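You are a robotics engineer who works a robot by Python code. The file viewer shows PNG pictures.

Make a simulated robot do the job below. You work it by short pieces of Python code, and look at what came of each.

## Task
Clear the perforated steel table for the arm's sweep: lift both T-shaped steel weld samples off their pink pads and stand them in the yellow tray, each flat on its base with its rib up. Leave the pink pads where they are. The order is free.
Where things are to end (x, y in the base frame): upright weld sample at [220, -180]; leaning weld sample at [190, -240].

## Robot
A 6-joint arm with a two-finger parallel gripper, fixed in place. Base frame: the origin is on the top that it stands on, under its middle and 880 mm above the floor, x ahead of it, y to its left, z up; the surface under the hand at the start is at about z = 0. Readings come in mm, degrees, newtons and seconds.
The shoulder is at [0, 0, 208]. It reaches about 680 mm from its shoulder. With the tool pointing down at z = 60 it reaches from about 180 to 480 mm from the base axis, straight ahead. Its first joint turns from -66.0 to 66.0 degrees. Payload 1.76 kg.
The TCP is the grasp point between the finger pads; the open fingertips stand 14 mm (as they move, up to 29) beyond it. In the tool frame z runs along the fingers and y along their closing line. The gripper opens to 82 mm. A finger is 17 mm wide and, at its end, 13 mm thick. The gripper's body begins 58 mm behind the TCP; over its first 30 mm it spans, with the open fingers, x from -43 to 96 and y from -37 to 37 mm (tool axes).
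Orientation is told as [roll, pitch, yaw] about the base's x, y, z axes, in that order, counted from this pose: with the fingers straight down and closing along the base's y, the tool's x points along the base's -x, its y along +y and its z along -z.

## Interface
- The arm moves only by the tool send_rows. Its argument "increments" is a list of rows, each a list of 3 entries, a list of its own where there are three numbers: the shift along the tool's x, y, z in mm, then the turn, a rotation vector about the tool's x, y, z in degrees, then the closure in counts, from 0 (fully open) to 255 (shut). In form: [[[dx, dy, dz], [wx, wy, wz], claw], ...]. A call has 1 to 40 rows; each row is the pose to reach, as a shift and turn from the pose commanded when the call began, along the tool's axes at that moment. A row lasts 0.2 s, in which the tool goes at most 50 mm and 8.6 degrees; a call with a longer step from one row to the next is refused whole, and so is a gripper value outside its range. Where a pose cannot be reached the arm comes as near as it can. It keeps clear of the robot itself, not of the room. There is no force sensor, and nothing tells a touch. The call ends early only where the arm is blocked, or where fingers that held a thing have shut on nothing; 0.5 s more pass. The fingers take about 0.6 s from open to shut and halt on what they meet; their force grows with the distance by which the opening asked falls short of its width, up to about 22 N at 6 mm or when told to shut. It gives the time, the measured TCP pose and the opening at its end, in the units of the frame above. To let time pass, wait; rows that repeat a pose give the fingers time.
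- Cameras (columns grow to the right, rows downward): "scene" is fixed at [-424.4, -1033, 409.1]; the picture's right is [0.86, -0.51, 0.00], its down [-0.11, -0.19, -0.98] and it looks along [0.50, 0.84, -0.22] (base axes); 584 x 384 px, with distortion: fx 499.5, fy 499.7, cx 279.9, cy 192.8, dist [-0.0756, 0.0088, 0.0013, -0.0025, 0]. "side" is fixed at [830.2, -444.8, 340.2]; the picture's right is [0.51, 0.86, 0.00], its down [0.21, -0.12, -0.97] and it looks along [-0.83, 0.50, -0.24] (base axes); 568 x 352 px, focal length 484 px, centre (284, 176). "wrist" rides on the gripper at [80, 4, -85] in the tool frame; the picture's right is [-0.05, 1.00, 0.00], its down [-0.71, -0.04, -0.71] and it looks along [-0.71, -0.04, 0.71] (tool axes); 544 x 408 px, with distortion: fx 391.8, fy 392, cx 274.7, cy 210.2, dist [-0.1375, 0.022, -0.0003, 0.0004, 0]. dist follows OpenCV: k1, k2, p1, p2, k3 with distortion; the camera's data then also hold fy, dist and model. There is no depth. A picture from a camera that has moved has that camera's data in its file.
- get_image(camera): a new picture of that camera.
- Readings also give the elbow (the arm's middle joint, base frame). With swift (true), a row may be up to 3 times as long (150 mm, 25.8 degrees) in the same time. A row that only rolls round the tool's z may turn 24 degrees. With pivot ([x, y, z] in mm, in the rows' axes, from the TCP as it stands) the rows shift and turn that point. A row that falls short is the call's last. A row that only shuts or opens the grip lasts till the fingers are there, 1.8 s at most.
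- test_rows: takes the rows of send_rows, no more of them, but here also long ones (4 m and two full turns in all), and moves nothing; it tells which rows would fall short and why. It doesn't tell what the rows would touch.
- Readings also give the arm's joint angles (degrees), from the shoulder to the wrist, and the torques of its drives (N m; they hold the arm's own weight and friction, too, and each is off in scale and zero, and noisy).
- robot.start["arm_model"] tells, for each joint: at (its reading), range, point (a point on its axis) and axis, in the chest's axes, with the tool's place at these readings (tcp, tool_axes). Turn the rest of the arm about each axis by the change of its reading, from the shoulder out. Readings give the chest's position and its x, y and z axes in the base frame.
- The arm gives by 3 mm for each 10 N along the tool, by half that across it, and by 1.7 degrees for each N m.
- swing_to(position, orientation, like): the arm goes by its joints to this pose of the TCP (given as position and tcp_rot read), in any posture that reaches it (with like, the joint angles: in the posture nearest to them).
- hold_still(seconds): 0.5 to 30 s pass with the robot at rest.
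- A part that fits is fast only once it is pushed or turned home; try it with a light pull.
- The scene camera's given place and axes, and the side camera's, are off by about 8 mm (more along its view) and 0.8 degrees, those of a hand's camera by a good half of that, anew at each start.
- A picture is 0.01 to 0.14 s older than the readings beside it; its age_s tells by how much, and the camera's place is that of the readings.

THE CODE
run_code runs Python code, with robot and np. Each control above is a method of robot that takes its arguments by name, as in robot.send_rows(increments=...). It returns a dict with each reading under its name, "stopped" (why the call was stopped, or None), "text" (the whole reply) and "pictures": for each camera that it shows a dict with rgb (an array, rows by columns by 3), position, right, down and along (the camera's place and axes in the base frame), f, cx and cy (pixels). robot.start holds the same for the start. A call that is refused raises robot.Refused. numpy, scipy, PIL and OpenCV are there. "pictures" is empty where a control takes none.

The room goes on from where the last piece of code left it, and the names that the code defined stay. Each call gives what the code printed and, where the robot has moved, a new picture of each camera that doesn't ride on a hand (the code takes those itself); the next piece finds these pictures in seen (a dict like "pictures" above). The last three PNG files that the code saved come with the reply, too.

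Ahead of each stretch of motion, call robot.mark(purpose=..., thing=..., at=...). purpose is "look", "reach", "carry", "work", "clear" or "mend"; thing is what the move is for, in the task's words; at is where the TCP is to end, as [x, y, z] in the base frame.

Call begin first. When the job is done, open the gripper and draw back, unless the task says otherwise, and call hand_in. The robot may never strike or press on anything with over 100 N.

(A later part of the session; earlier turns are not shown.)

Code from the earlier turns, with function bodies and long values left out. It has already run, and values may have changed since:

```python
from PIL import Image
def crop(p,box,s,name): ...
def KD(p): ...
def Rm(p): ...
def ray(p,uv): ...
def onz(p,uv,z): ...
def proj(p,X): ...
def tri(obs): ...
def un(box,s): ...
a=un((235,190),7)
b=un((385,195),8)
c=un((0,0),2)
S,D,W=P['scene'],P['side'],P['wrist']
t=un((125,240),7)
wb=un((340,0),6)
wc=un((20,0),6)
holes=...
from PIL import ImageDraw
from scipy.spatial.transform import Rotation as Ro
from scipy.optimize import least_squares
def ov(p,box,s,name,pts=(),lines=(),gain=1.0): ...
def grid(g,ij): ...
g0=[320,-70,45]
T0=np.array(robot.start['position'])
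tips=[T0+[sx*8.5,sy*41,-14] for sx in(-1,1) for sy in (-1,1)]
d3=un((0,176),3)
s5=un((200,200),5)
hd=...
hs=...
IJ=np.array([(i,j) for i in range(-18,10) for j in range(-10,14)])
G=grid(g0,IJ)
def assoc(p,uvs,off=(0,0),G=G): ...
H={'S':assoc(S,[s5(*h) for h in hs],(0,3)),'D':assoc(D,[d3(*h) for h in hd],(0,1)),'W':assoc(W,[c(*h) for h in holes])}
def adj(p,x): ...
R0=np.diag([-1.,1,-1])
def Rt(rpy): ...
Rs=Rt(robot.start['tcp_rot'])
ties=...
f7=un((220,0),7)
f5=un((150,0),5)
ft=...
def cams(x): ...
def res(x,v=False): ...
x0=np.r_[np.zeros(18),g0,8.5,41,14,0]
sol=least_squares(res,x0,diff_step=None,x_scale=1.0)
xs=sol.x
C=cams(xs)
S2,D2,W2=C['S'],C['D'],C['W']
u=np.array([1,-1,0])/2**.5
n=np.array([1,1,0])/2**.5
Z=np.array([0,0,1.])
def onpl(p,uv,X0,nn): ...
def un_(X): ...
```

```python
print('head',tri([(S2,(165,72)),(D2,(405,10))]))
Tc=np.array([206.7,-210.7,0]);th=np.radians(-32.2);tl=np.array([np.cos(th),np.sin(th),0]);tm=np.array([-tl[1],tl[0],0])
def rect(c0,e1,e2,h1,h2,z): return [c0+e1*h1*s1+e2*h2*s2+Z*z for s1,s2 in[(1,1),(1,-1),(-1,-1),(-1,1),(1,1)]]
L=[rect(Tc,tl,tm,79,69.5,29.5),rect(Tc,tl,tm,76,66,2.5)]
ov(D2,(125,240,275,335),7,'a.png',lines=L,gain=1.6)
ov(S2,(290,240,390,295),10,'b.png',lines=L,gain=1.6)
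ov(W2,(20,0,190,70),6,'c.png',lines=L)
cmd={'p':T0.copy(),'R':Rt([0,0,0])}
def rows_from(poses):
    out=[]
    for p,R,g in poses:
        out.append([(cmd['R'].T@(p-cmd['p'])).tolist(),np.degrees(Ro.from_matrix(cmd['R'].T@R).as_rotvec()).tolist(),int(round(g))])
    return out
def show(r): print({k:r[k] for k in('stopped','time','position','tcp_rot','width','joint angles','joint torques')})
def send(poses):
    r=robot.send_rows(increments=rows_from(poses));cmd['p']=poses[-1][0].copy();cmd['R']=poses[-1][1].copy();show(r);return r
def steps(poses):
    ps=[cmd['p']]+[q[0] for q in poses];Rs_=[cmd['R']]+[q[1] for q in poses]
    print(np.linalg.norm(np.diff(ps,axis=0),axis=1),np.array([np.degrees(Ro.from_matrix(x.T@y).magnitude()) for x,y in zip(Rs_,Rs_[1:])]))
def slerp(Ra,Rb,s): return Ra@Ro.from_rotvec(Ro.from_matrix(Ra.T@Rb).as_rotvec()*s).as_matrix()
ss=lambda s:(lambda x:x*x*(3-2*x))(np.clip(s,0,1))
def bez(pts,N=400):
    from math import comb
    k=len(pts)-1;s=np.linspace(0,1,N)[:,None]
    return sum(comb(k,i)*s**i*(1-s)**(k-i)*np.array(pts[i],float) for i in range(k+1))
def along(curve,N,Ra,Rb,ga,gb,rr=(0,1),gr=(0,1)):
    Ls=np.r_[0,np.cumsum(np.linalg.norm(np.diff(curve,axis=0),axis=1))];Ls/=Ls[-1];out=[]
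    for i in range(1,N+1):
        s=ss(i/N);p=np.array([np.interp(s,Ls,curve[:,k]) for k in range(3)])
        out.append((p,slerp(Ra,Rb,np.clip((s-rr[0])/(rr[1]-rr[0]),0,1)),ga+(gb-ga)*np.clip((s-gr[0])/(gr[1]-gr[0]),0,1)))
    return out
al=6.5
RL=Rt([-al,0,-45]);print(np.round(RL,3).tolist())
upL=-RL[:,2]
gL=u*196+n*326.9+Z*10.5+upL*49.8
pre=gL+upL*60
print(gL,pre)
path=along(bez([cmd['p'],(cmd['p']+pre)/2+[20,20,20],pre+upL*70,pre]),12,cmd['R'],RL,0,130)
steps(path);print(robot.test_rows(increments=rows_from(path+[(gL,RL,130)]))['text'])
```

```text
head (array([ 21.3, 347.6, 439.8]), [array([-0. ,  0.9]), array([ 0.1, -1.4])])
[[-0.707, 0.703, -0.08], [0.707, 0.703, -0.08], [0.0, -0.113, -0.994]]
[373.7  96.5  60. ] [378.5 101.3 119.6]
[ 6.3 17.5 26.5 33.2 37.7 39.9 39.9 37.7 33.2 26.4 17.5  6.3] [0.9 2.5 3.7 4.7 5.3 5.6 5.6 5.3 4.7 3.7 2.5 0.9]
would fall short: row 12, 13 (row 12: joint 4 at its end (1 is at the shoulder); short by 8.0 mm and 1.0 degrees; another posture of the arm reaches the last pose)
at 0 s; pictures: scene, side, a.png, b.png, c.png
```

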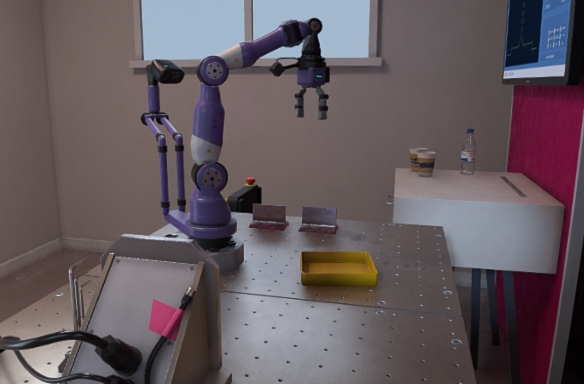

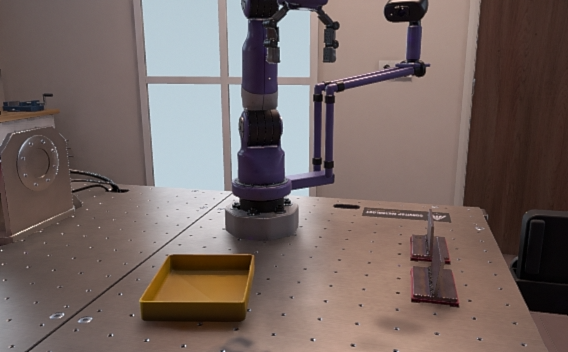

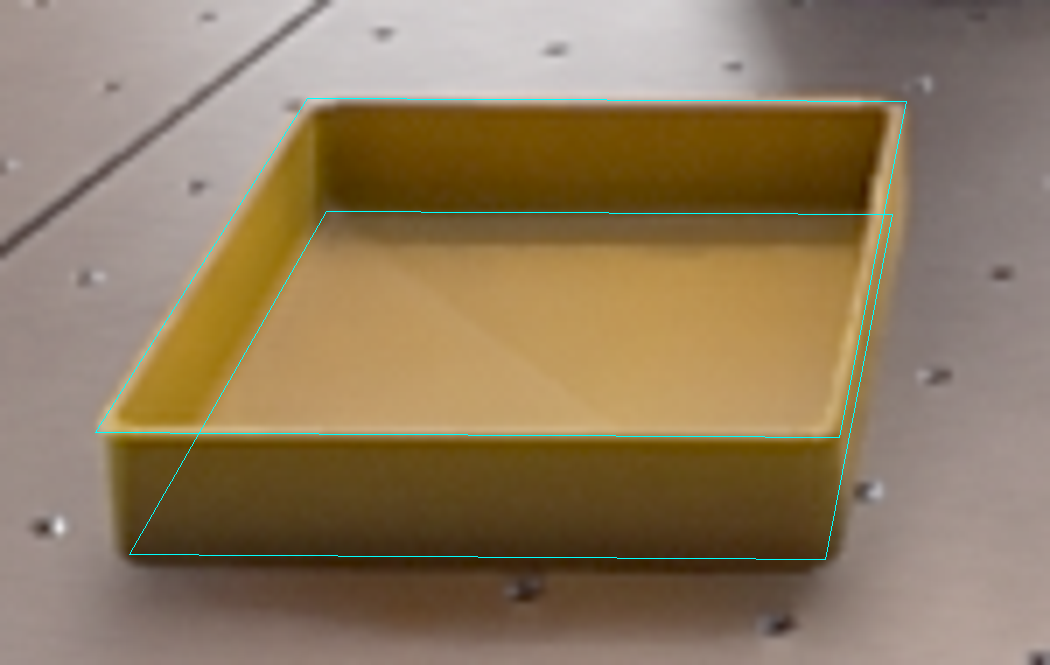

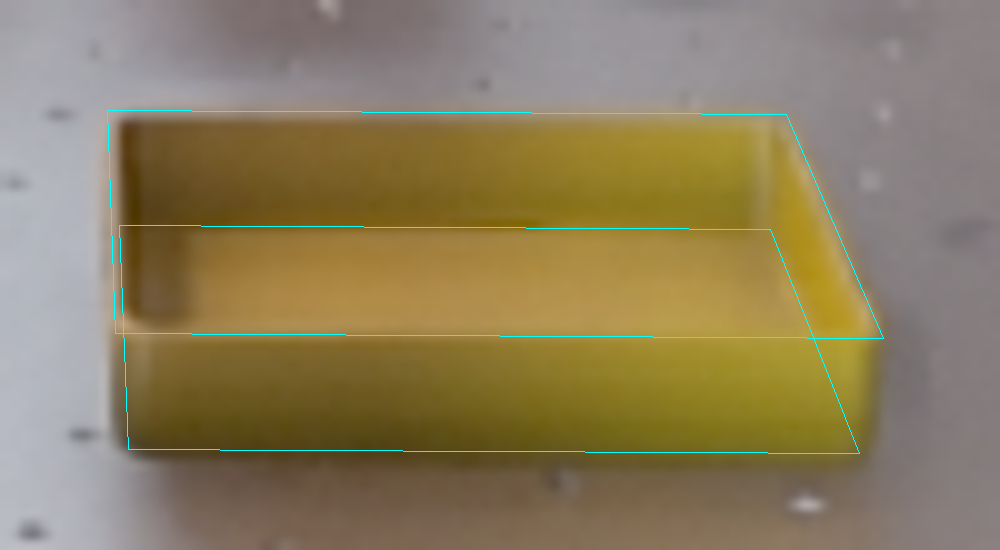

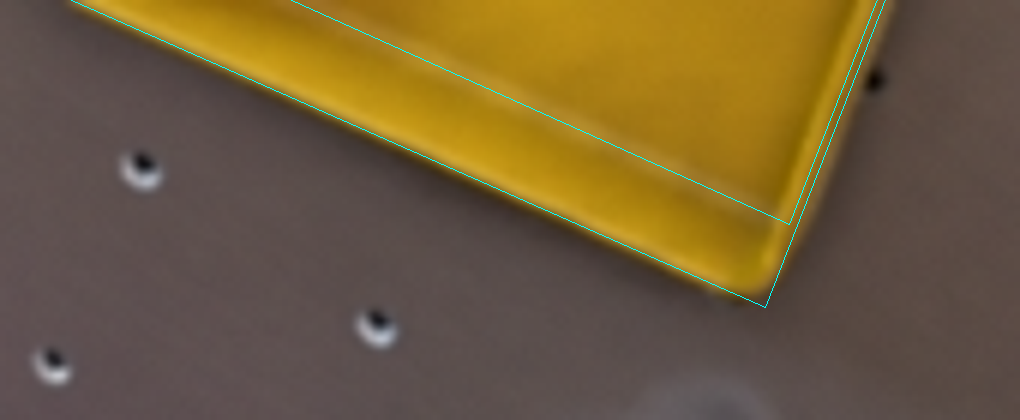

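```python
M=robot.start['arm_model'];q0=np.array(M['at']);ch=np.array([0.3,-0.1,208.0])
def fk(q):
    R=np.eye(3);tt=np.zeros(3)
    for i in range(7):
        ax=np.array(M['axis'][i]);
        if not ax.any(): continue
        Ri=Ro.from_rotvec(ax/np.linalg.norm(ax)*np.radians(q[i]-q0[i])).as_matrix();pt=np.array(M['point'][i])
        tt=tt+R@(pt-Ri@pt);R=R@Ri
    return R@np.array(M['tcp'])+tt+ch,R@np.array(M['tool_axes']).T
def ik(p,R,qi):
    def f(q):
        pp,RR=fk(q);return np.r_[pp-p,np.degrees(Ro.from_matrix(RR@R.T).as_rotvec())*5,(q-qi)*.02]
    s=least_squares(f,qi);return s.x,np.abs(s.fun[:6]).max()
def jp(poses,qi):
    for p,R,g in poses:
        qi,e=ik(p,R,np.array(qi,float));print(p,qi,round(e,2),int(g))
    return qi
yL=RL[:,1];az=np.arctan2(gL[1],gL[0]);side=np.array([-np.sin(az),np.cos(az),0])
zL=np.cross(side,yL);zL/=np.linalg.norm(zL);zL*=-np.sign(zL[2])
RL2=np.c_[np.cross(yL,zL),yL,zL];print(np.round(RL2,3).tolist(),Ro.from_matrix(RL2@R0.T).as_euler('xyz',degrees=True))
gL2=gL-upL*17-zL*17   # pad middle over the sample's middle
pre=gL2-zL*52
path=along(bez([cmd['p'],(cmd['p']+pre)/2+[15,15,20],pre-zL*60,pre]),12,cmd['R'],RL2,0,130)
def inplane(p,R):
    a_=np.arctan2(p[1],p[0]);sd=np.array([-np.sin(a_),np.cos(a_),0]);z=R[:,2];z2=z-sd*(z@sd);z2/=np.linalg.norm(z2)
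    return Ro.from_rotvec(np.cross(z,z2)).as_matrix()@R
path=[(p,inplane(p,R),g) for p,R,g in path]
steps(path);jp(path+[(gL2,RL2,130)],q0);print(robot.test_rows(increments=rows_from(path+[(gL2,RL2,130)]))['text'])
```

```text
[[-0.7, 0.703, -0.127], [0.711, 0.703, -0.033], [0.066, -0.113, -0.991]] [ -6.5   3.8 -45.4]
[ 6.4 17.7 26.7 33.4 38.  40.2 40.2 37.9 33.4 26.6 17.6  6.4] [0.9 2.5 3.8 4.7 5.4 5.7 5.7 5.4 4.7 3.8 2.5 0.9]
[239.8 -53.9 341.4] [ 12.7  -2.6   0.   75.6  -0.  107.1 -11.8] 0.0 2
[249.4 -43.7 330.7] [  9.9  -1.5   0.   77.1  -0.  104.8  -6.6] 0.0 9
[264.  -28.4 314.4] [  6.1   0.7   0.   78.6   0.  101.6   0.9] 0.0 20
[282.1  -9.5 293.6] [ 1.9  4.4  0.  79.3  0.  98.   9.8] 0.0 33
[302.4  11.7 269.6] [-2.3  9.5  0.  78.7  0.  94.4 19.2] 0.01 48
[323.5  33.6 243.2] [-6.1 15.9  0.  76.5  0.8 91.2 27.9] 0.04 65
[343.6  54.6 215.5] [-9.1 22.9  0.  73.1  0.  88.7 37.2] 0.02 81
[361.1  73.  187.2] [-11.5  30.    0.   69.   -0.   86.6  45. ] 0.01 96
[373.9  87.  159.7] [-13.1  36.1   0.   65.6  -0.   84.6  51.3] 0.0 109
[380.6  95.  135.3] [-14.   40.3   0.   64.4  -0.   82.3  55.9] 0.0 120
[381.7  97.4 117.9] [-14.3  42.2   0.   65.3  -0.   79.9  58.7] 0.0 127
[381.1  97.4 111.5] [-14.4  42.6   0.   66.1  -0.   78.8  59.6] 0.0 130
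[374.5  95.7  59.9] [-14.4  45.4   0.   73.6   0.   68.5  59.6] 0.0 130
every row is in reach
at 0 s; pictures: scene, side
```

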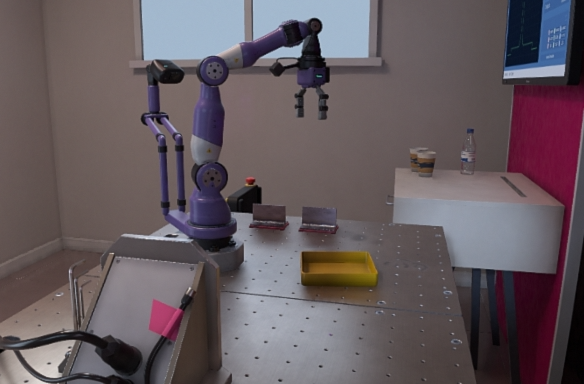

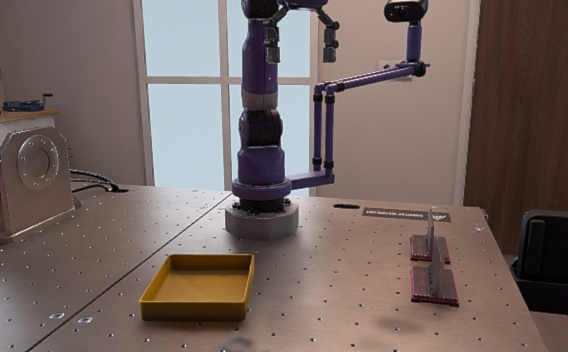

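```python
robot.mark(purpose='reach',thing='leaning weld sample',at=gL2.tolist())
r=send(path)
def sample_lines(c0,e1,e2,lean,z0=5.5,e3=Z):
    up=np.sin(np.radians(lean))*e2+np.cos(np.radians(lean))*e3;nn=np.cross(up,e1)
    def rc(cc,a1,a2,h1,h2): return [cc+a1*h1*s1+a2*h2*s2 for s1,s2 in[(1,1),(1,-1),(-1,-1),(-1,1),(1,1)]]
    b0=c0+e3*(z0+5)
    L=[rc(b0,e1,e2,50,30),rc(b0+up*54.5,e1,nn,50,2.5)]
    for s in(1,-1): L.append(rc(b0+up*27.25+e1*50*s,up,nn,27.25,2.5))
    return L
cL=u*196+n*326.9;cU=u*48.7+n*326.8
SL=sample_lines(cL,u,n,6.5)+sample_lines(cU,u,n,0)
w=robot.get_image(camera='wrist')['pictures']['wrist'];W3=adj(w,xs[12:18])
ov(W3,(0,0,544,408),2,'a.png',lines=SL[:4],pts=grid(xs[18:21],[(i,j) for i in range(-1,5) for j in range(-4,3)]))
crop(W3,(130,0,430,220),4,'b.png')
d=adj(robot.get_image(camera='side')['pictures']['side'],xs[6:12])
ov(d,(385,150,505,320),6,'c.png',lines=SL)
```

```text
{'stopped': None, 'time': 2.8, 'position': [381.6, 99.1, 112.3], 'tcp_rot': [-6.7, 3.8, -45.2], 'width': 39.9, 'joint angles': [-14.6, 43.1, 0.0, 65.2, 0.4, 79.3, 59.1], 'joint torques': [-0.78, -7.23, -0.47, -5.24, -0.02, 0.07, 0.0]}
at 3 s; pictures: scene, side, a.png, b.png, c.png
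```

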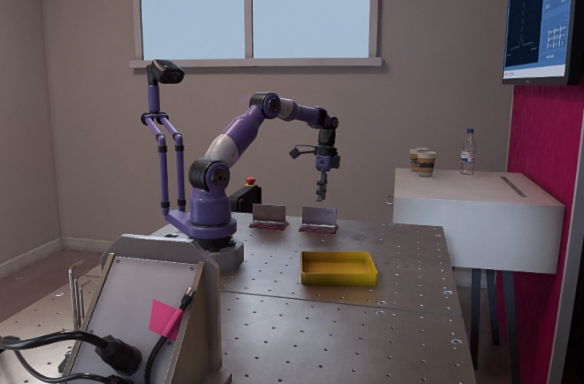

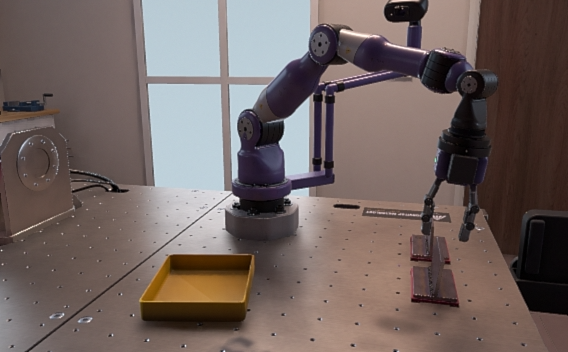

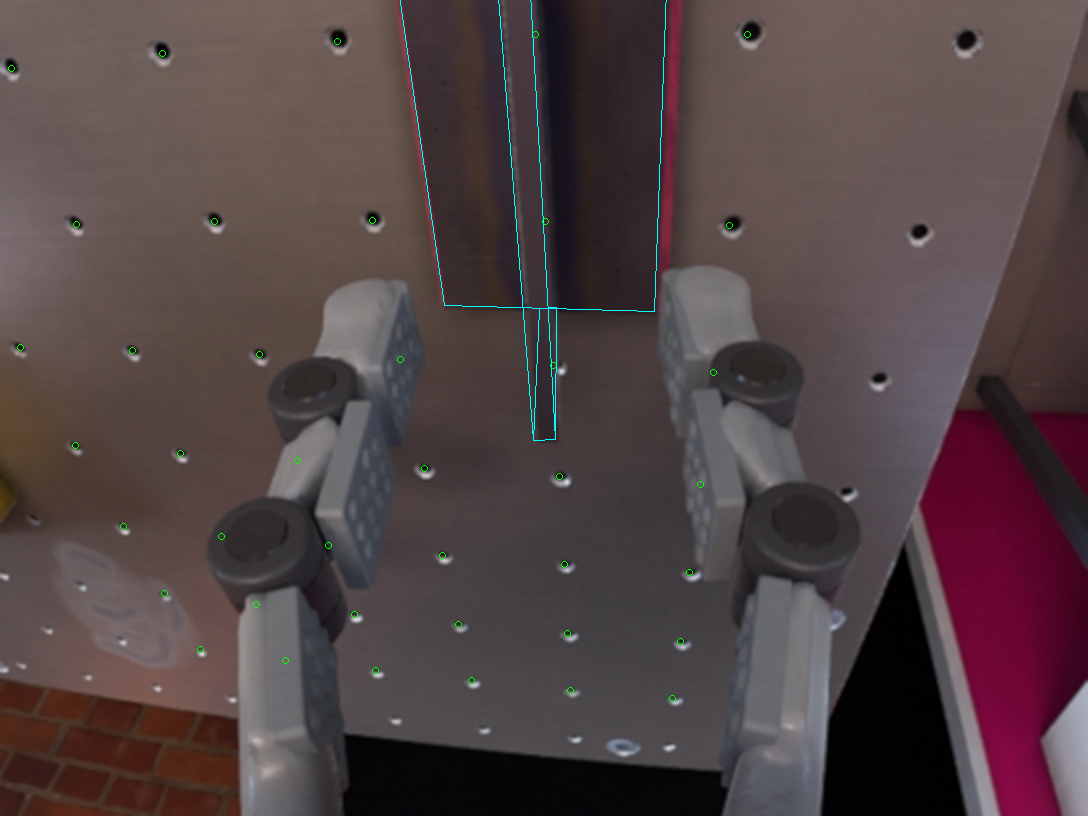

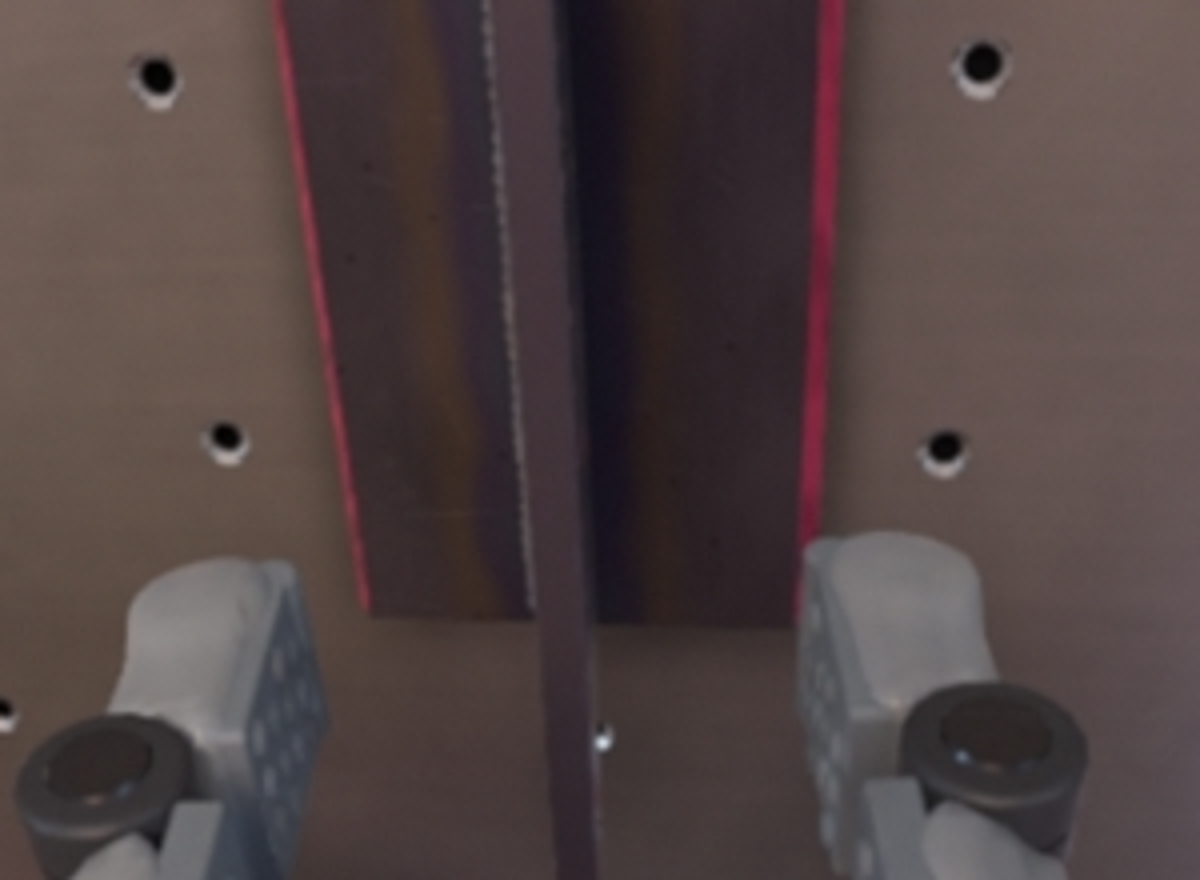

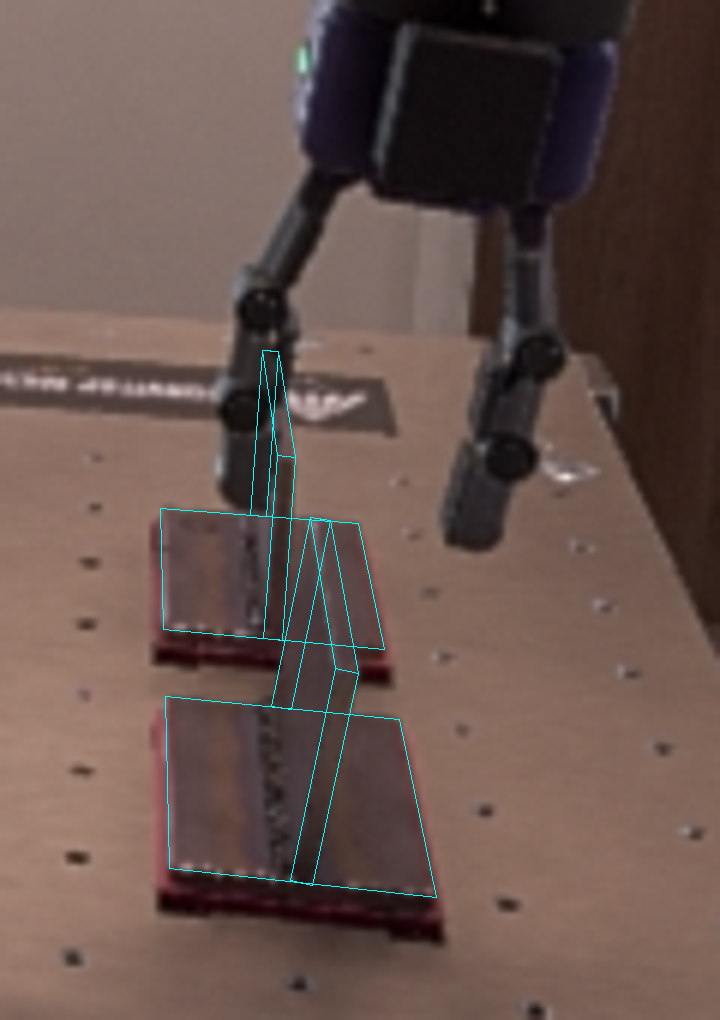

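```python
gL3=gL2-n*0.3
path=along(bez([cmd['p'],gL3]),5,RL2,RL2,130,170)+[(gL3,RL2,255)]
r=send(path);rg=r
w=robot.get_image(camera='wrist')['pictures']['wrist'];Wg=adj(w,xs[12:18])
ov(Wg,(0,0,544,408),2,'a.png',lines=SL[:1])
d=adj(robot.get_image(camera='side')['pictures']['side'],xs[6:12])
ov(d,(385,170,505,320),6,'c.png',lines=SL[:1],gain=1.4)
s=adj(robot.get_image(camera='scene')['pictures']['scene'],xs[0:6])
ov(s,(270,160,370,245),9,'b.png',gain=1.4)
```

```text
{'stopped': None, 'time': 4.9, 'position': [373.9, 95.5, 58.9], 'tcp_rot': [-6.8, 3.9, -45.7], 'width': 5.0, 'joint angles': [-14.4, 45.5, 0.0, 73.4, 0.0, 68.8, 59.8], 'joint torques': [-0.47, -6.71, -0.43, -5.33, 0.07, 0.17, 0.01]}
at 5 s; pictures: scene, side, a.png, c.png, b.png
```

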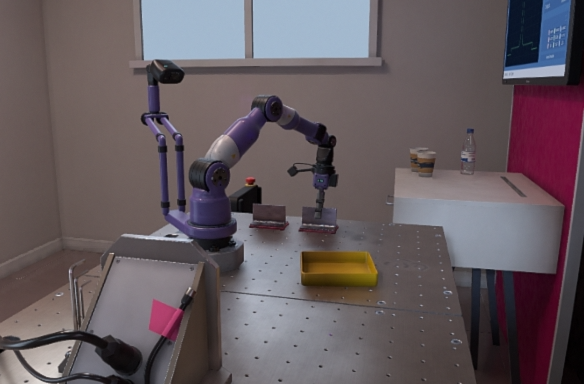

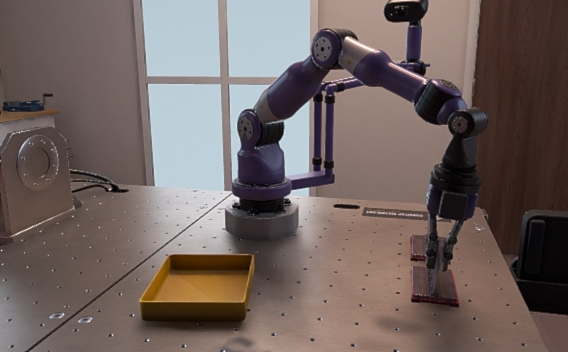

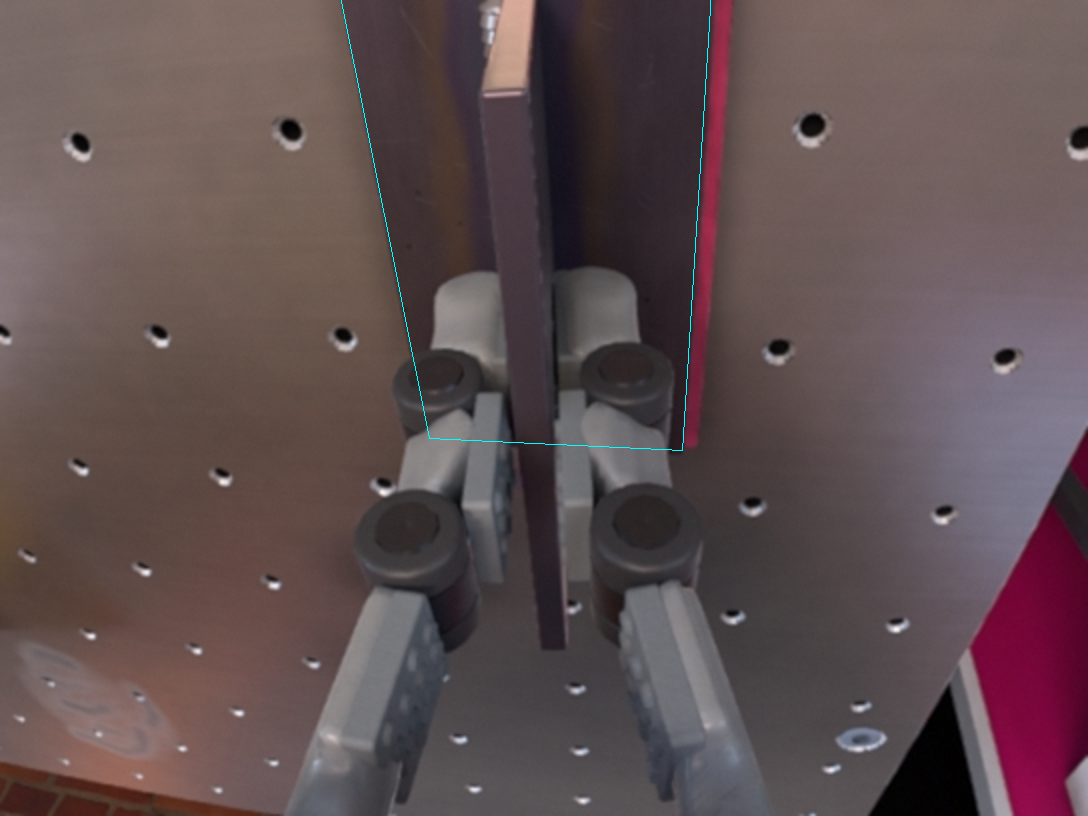

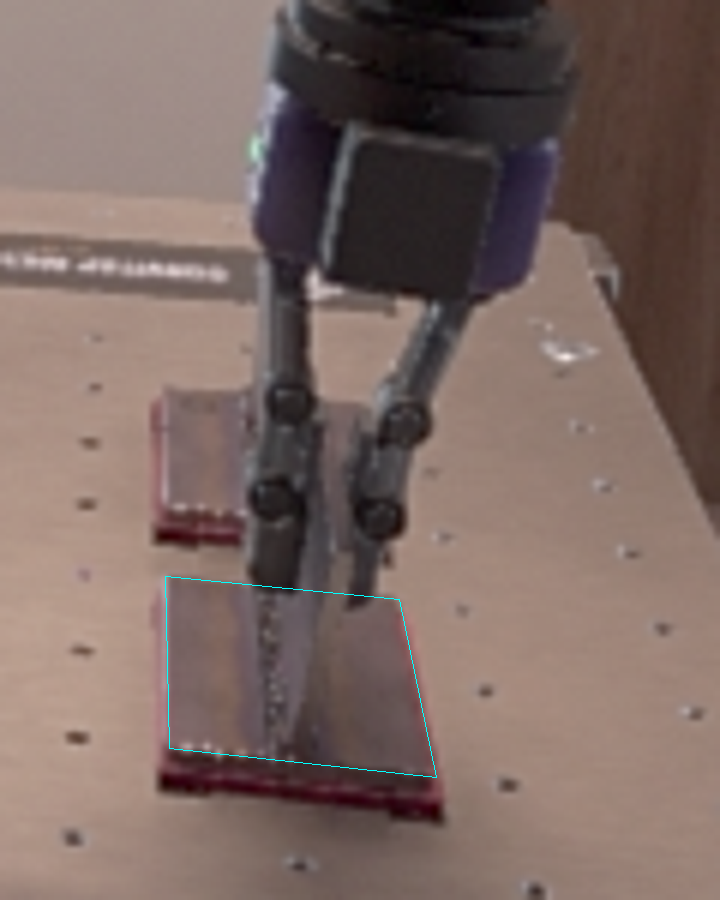

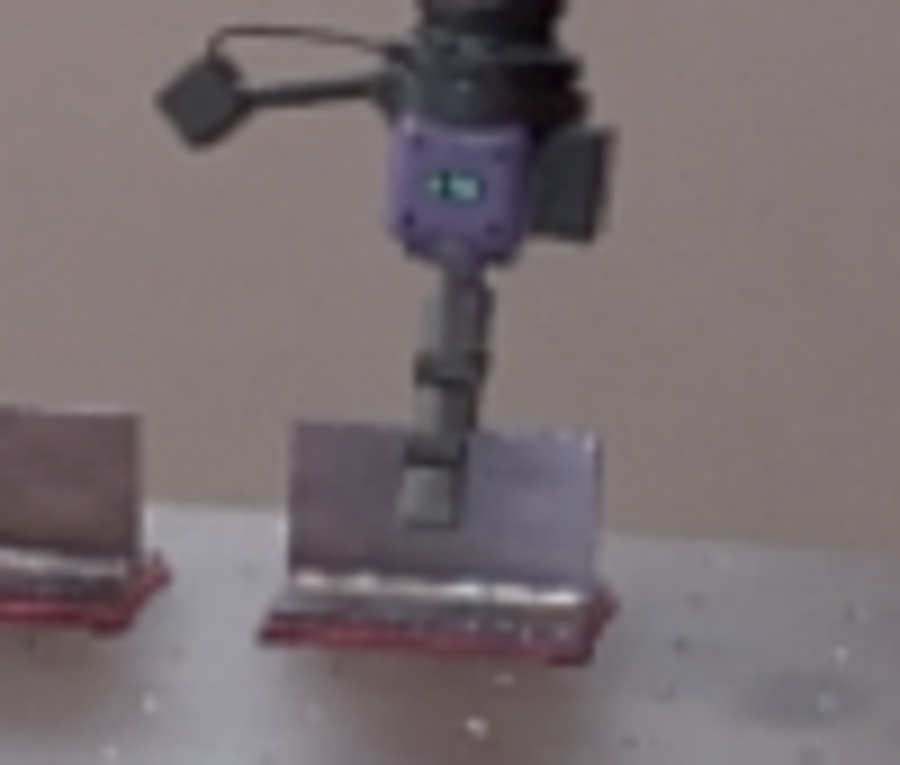

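```python
pg=np.array(rg['position']);Rg=Rt(rg['tcp_rot'])
Rz=Ro.from_euler('z',12.8,degrees=True).as_matrix()
cL1=Tc-tm*32.5+tl*1.0
plL=cL1+Rz@(gL3-cL)+Z*(-3.0);RpL=Rz@RL2
print(plL)
robot.mark(purpose='carry',thing='leaning weld sample',at=plL.tolist())
lift=gL3+[-6,-9,42]
path=along(bez([gL3,gL3+Z*25,lift]),5,RL2,RL2,255,255)
r=send(path)
def held_lines(r,pg,Rg,c0,lean):
    p=np.array(r['position']);dR=Rt(r['tcp_rot'])@Rg.T
    return sample_lines(p+dR@(c0-pg),dR@u,dR@n,lean,e3=dR@Z)
def snap():
    return (adj(robot.get_image(camera='scene')['pictures']['scene'],xs[0:6]),adj(robot.get_image(camera='side')['pictures']['side'],xs[6:12]),adj(robot.get_image(camera='wrist')['pictures']['wrist'],xs[12:18]))
s,d,w=snap();HL=held_lines(r,pg,Rg,cL,6.8)
ov(w,(0,0,544,408),2,'a.png',lines=HL[:2]);ov(s,(270,150,370,245),9,'b.png',lines=HL[:2],gain=1.4);ov(d,(385,170,505,320),6,'c.png',lines=HL[:2],gain=1.4)
hov=plL+Z*42
path=along(bez([lift,lift+[-8,-20,35],hov+[60,70,35],hov+Z*45,hov]),14,RL2,RpL,255,255,rr=(0,.9))
steps(path);jp(path+[(plL,RpL,255)],r['joint angles']);print(robot.test_rows(increments=rows_from(path+[(plL,RpL,255)]))['text'])
```

```text
[ 194.  -234.8   56.9]
{'stopped': None, 'time': 6.3, 'position': [368.1, 86.2, 100.5], 'tcp_rot': [-6.8, 3.9, -45.7], 'width': 5.0, 'joint angles': [-13.3, 39.2, 0.0, 74.3, 0.5, 74.2, 58.3], 'joint torques': [-0.42, -7.72, -0.46, -6.59, 0.13, 0.27, -0.05]}
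[ 5.6 15.7 24.1 30.9 35.9 39.3 41.  41.  39.3 35.9 30.9 24.  15.4  5.6] [0.2 0.6 0.9 1.1 1.3 1.5 1.5 1.5 1.5 1.3 1.1 0.3 0.  0. ]
[366.8  83.  106. ] [-13.   38.2   0.   74.9   0.8  74.5  57.2] 0.0 255
[361.1  70.1 112.8] [-11.5  35.5   0.   77.8   1.8  74.3  54.3] 0.0 255
[351.3  48.9 118.9] [-9.  31.6  0.  82.6  3.3 73.3 49.4] 0.0 255
[338.1  21.4 123.7] [-5.3 27.3  0.  88.2  5.  71.8 43. ] 0.0 255
[322.4 -10.7 127.5] [-0.6 22.9  0.  93.9  6.9 70.2 35.4] 0.0 255
[304.7 -45.7 130.4] [ 5.  19.1  0.  98.8  8.8 68.7 26.6] 0.0 255
[285.8 -82.  132.2] [ 11.5  16.    0.  102.7  10.7  67.3  17. ] 0.0 255
[ 266.3 -118.1  133.1] [ 18.4  14.    0.  105.2  12.3  65.9   7.2] 0.0 255
[ 247.  -152.3  132.6] [ 25.4  13.2   0.  106.5  13.5  64.6  -2.3] 0.0 255
[ 228.7 -183.2  130.6] [ 32.   13.4   0.  106.8  14.2  63.2 -10.7] 0.0 255
[ 212.4 -209.   126. ] [ 37.6  14.3   0.  106.6  14.4  61.5 -17.5] 0.0 255
[ 199.8 -227.3  117.1] [ 41.8  15.9   0.  106.7  13.9  59.3 -21.3] 0.0 255
[ 194.4 -234.4  104.5] [ 43.6  17.6   0.  107.6  13.   56.6 -22. ] 0.0 255
[ 194.  -234.8   98.9] [ 43.8  18.3   0.  108.   12.6  55.4 -21.7] 0.0 255
[ 194.  -234.8   56.9] [ 44.1  24.2   0.  110.7  10.5  47.  -19.3] 0.0 255
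every row is in reach
at 6 s; pictures: scene, side, a.png, b.png, c.png
```

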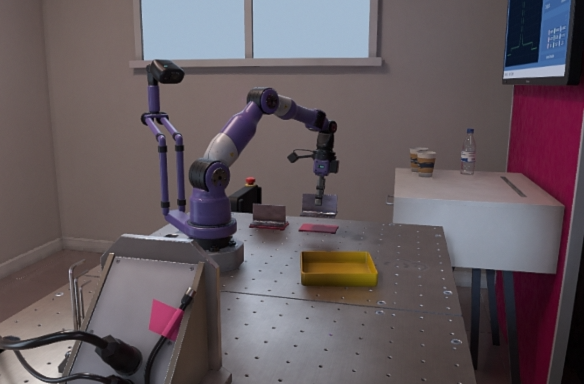

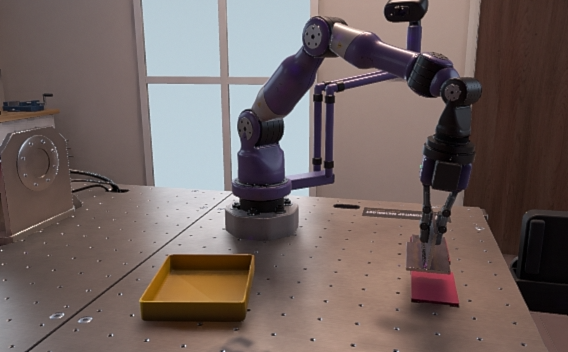

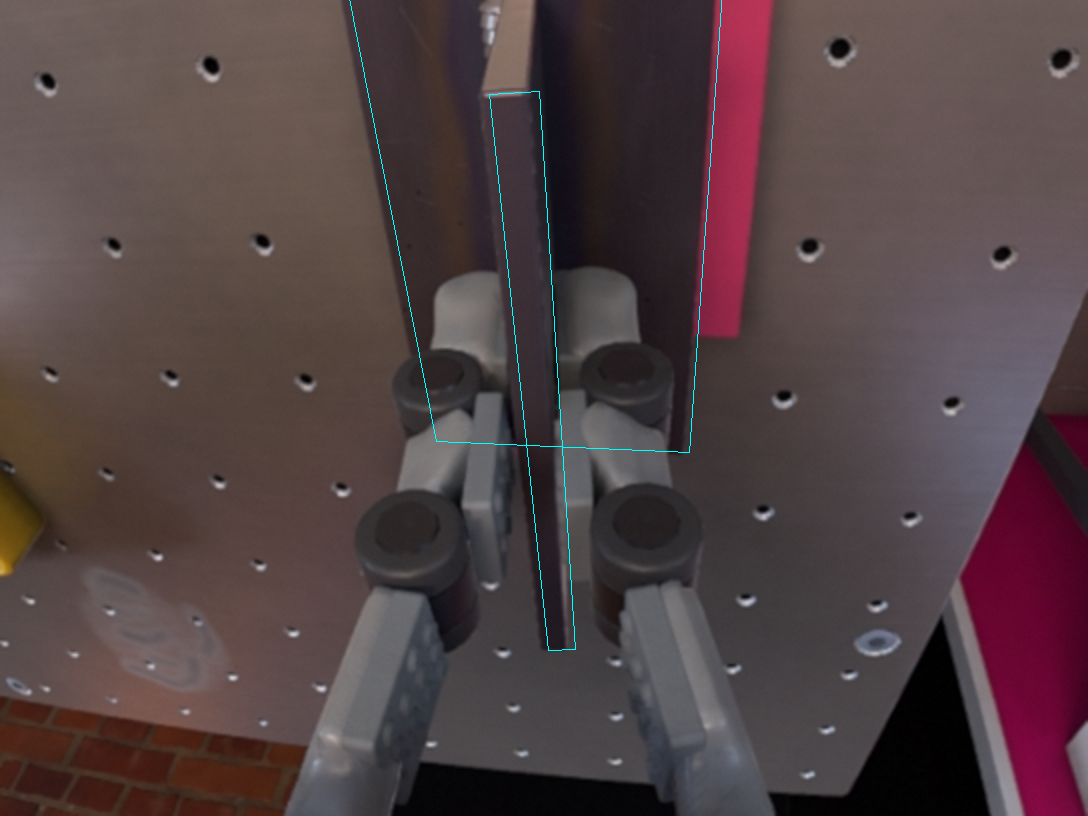

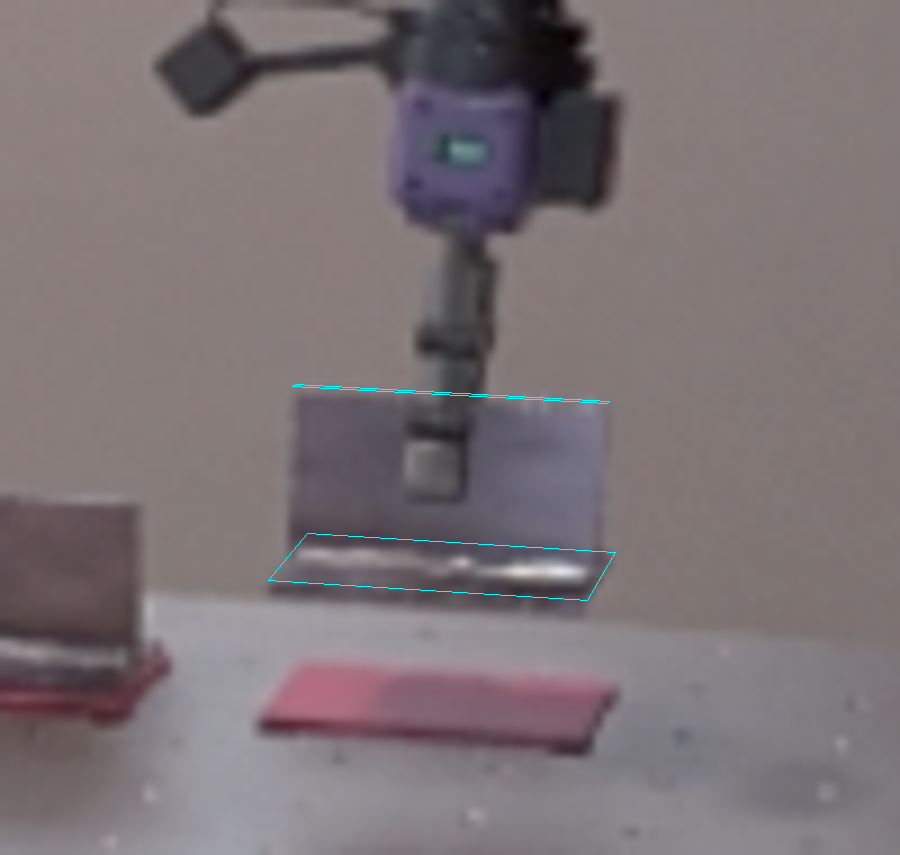

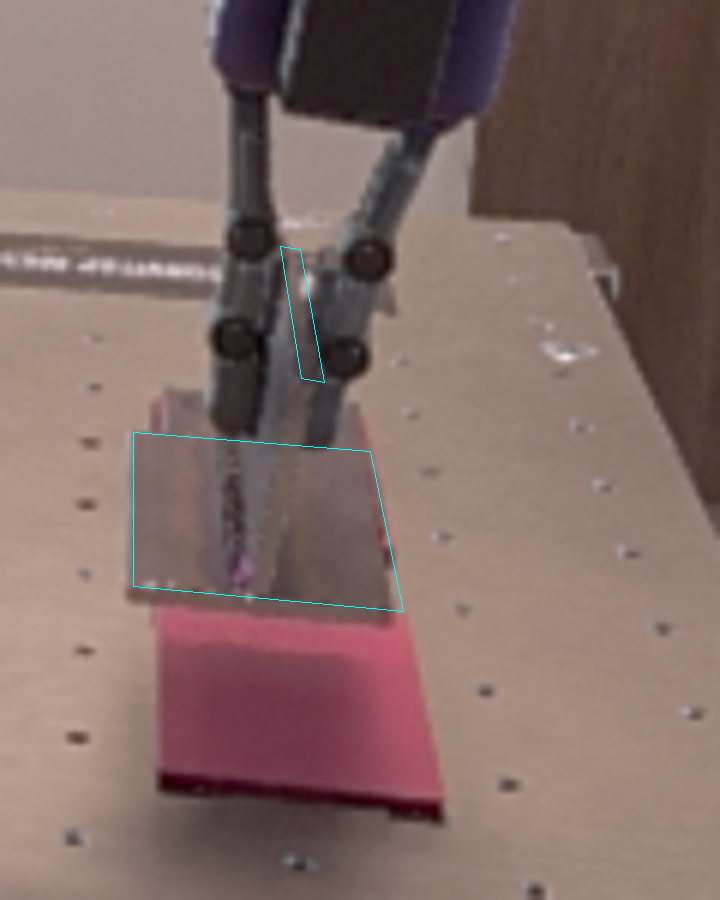

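```python
plL=plL+tm*0.8;hov=plL+Z*40
path=along(bez([lift,lift+[-8,-20,30],hov+[60,70,30],hov+Z*42,hov]),14,RL2,RpL,255,255,rr=(0,.9))
r=send(path);print(hov)
s,d,w=snap();HL=held_lines(r,pg,Rg,cL,6.8)
TL=[rect(Tc,tl,tm,76.5,66.5,29.5),rect(Tc,tl,tm,76,66,2.5)]
print([np.array([(q-Tc)@tl,(q-Tc)@tm,q[2]]) for q in HL[0][:4]])
ov(w,(0,0,544,408),2,'a.png',lines=HL[:2]+TL);ov(s,(290,210,390,295),10,'b.png',lines=HL[:2],gain=1.4);ov(d,(125,200,275,335),7,'c.png',lines=HL[:2]+TL[:1],gain=1.4)
```

```text
{'stopped': 'stopped in row 7: the held thing left the tool; the commanded pose is now the measured one', 'time': 8.0, 'position': [301.6, -47.7, 126.0], 'tcp_rot': [-6.4, 3.6, -39.8], 'width': 0.0, 'joint angles': [5.4, 19.1, 0.0, 99.7, 8.6, 67.5, 26.4], 'joint torques': [-0.73, -4.93, -0.5, -5.62, 0.18, 0.15, -0.05]}
[ 194.5 -234.1   96.9]
[array([ 45.5, 207.7,  78. ]), array([ 38.3, 148.1,  77.6]), array([-61. , 160.2,  77.1]), array([-53.7, 219.7,  77.5])]
at 8 s; pictures: scene, side, a.png, b.png, c.png
```

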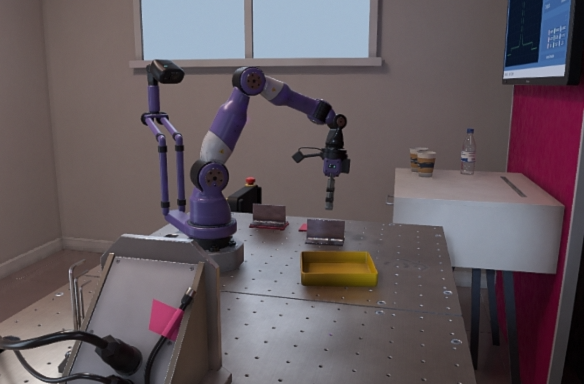

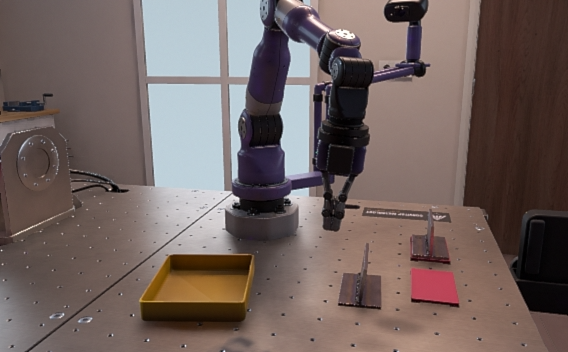

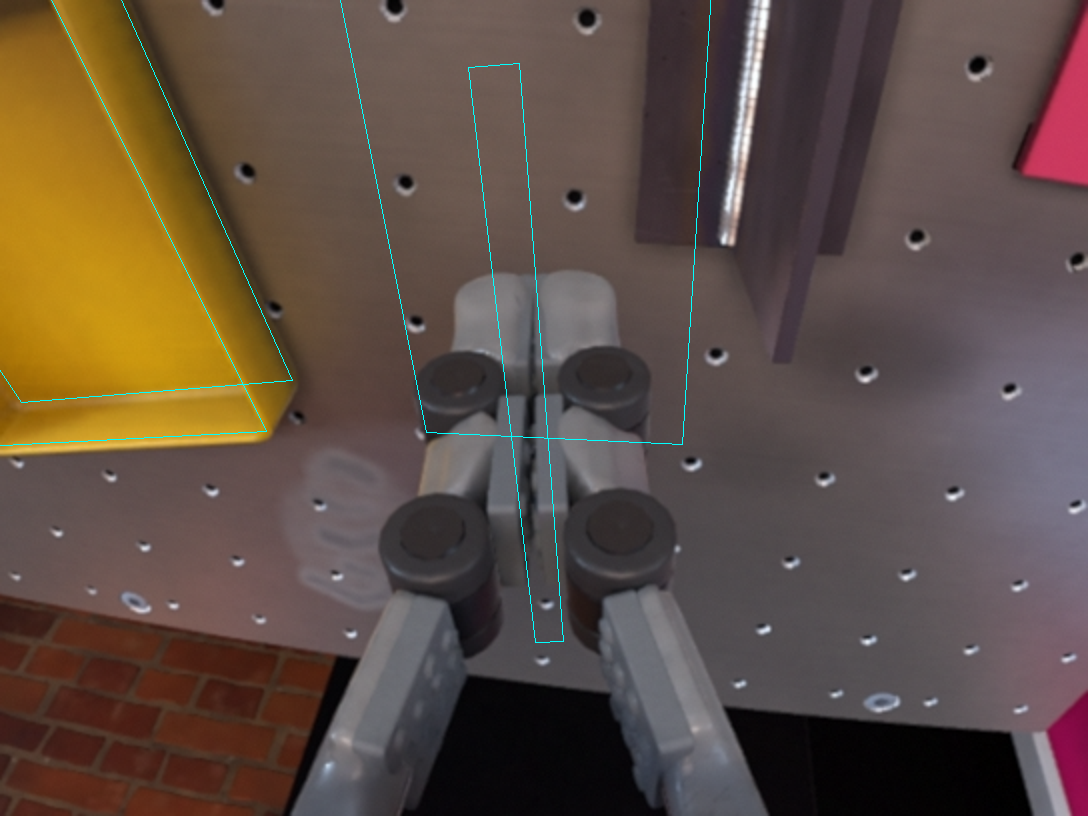

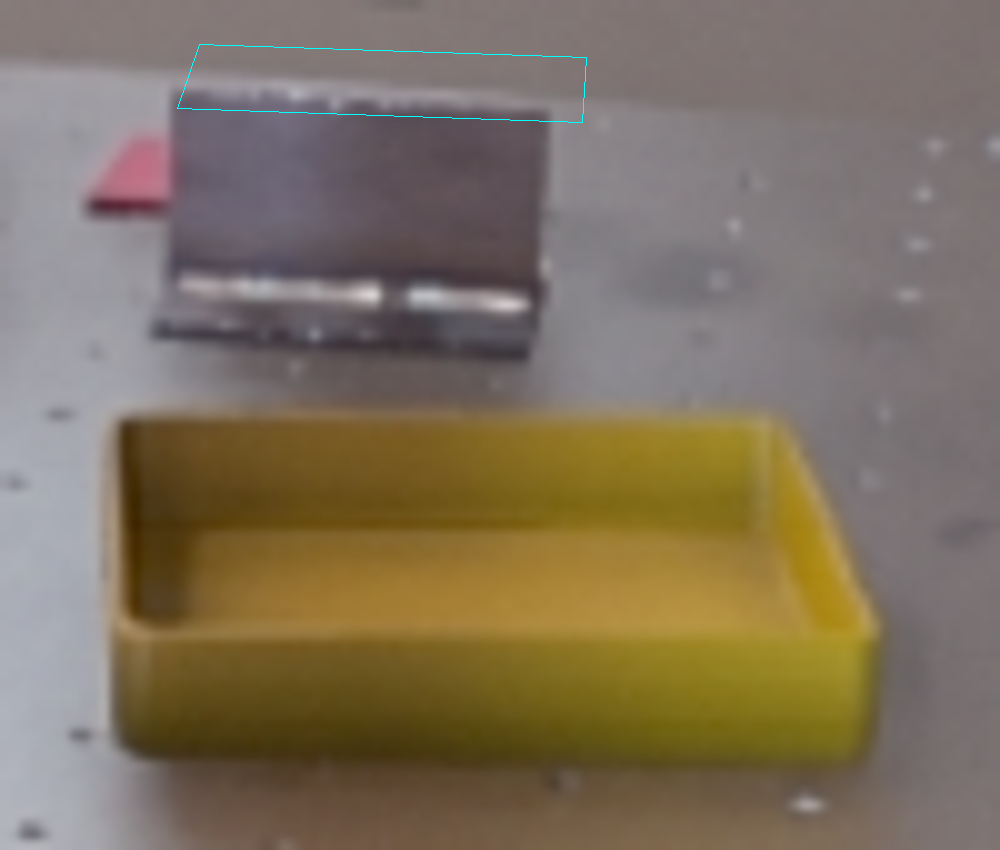

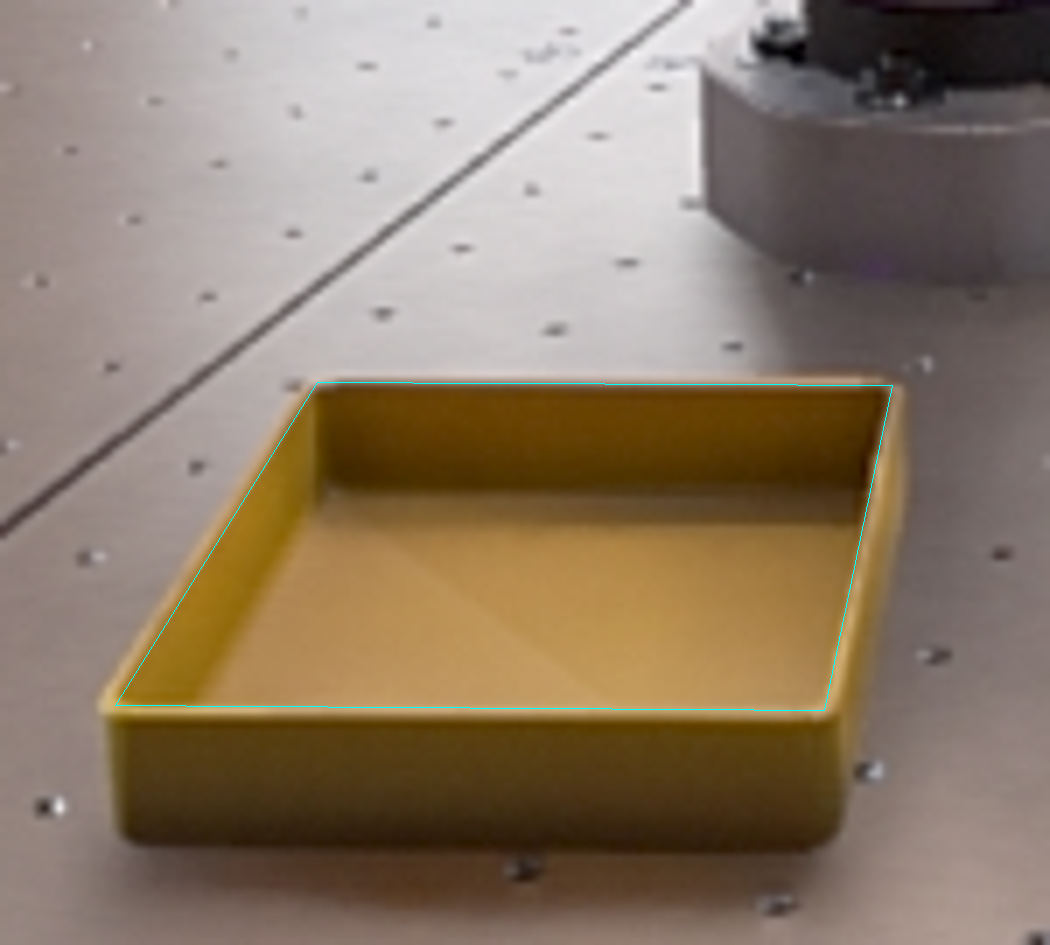

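```python
print(r['text'])
cmd['p']=np.array(r['position']);cmd['R']=Rt(r['tcp_rot'])
ov(d,(325,230,395,315),12,'a.png',gain=1.4);ov(w,(290,0,490,200),5,'b.png',gain=1.4)
s10=un((290,210),10)
for uv,z in [((637,241),5),((843,255),5),((650,0),5),((902,0),5),((783,362),59.5),((857,0),59.5)]: print(uv,onz(w,c(*uv),z))
print(tri([(s,s10(548,110)),(w,c(783,362))]))
```

```text
time: 8.0
position: [301.6, -47.7, 126.0]
tcp_rot: [-6.4, 3.6, -39.8]
width: 0.0
joint angles: [5.4, 19.1, 0.0, 99.7, 8.6, 67.5, 26.4]
joint torques: [-0.73, -4.93, -0.5, -5.62, 0.18, 0.15, -0.05]
elbow: [97.4, -7.0, 416.6]
joints allow a turn about the tool's z of: [140.0, -190.0]
chest position: [0.4, -0.3, 208.7]
chest axes: [[1.0, 0.0, 0.0], [0.0, 1.0, 0.0], [0.0, 0.0, 1.0]]
stopped in row 7: the held thing left the tool; the commanded pose is now the measured one
(637, 241) [338.7 -62.1   5. ]
(843, 255) [378.5 -17.7   5. ]
(650, 0) [288.9 -18.2   5. ]
(902, 0) [326.2  28.9   5. ]
(783, 362) [362.4 -34.7  59.5]
(857, 0) [302.5  18.3  59.5]
(array([363.3, -35.1,  57.5]), [array([ 0.1, -0.2]), array([-0.1, -1.1])])
at 8 s; pictures: a.png, b.png
```

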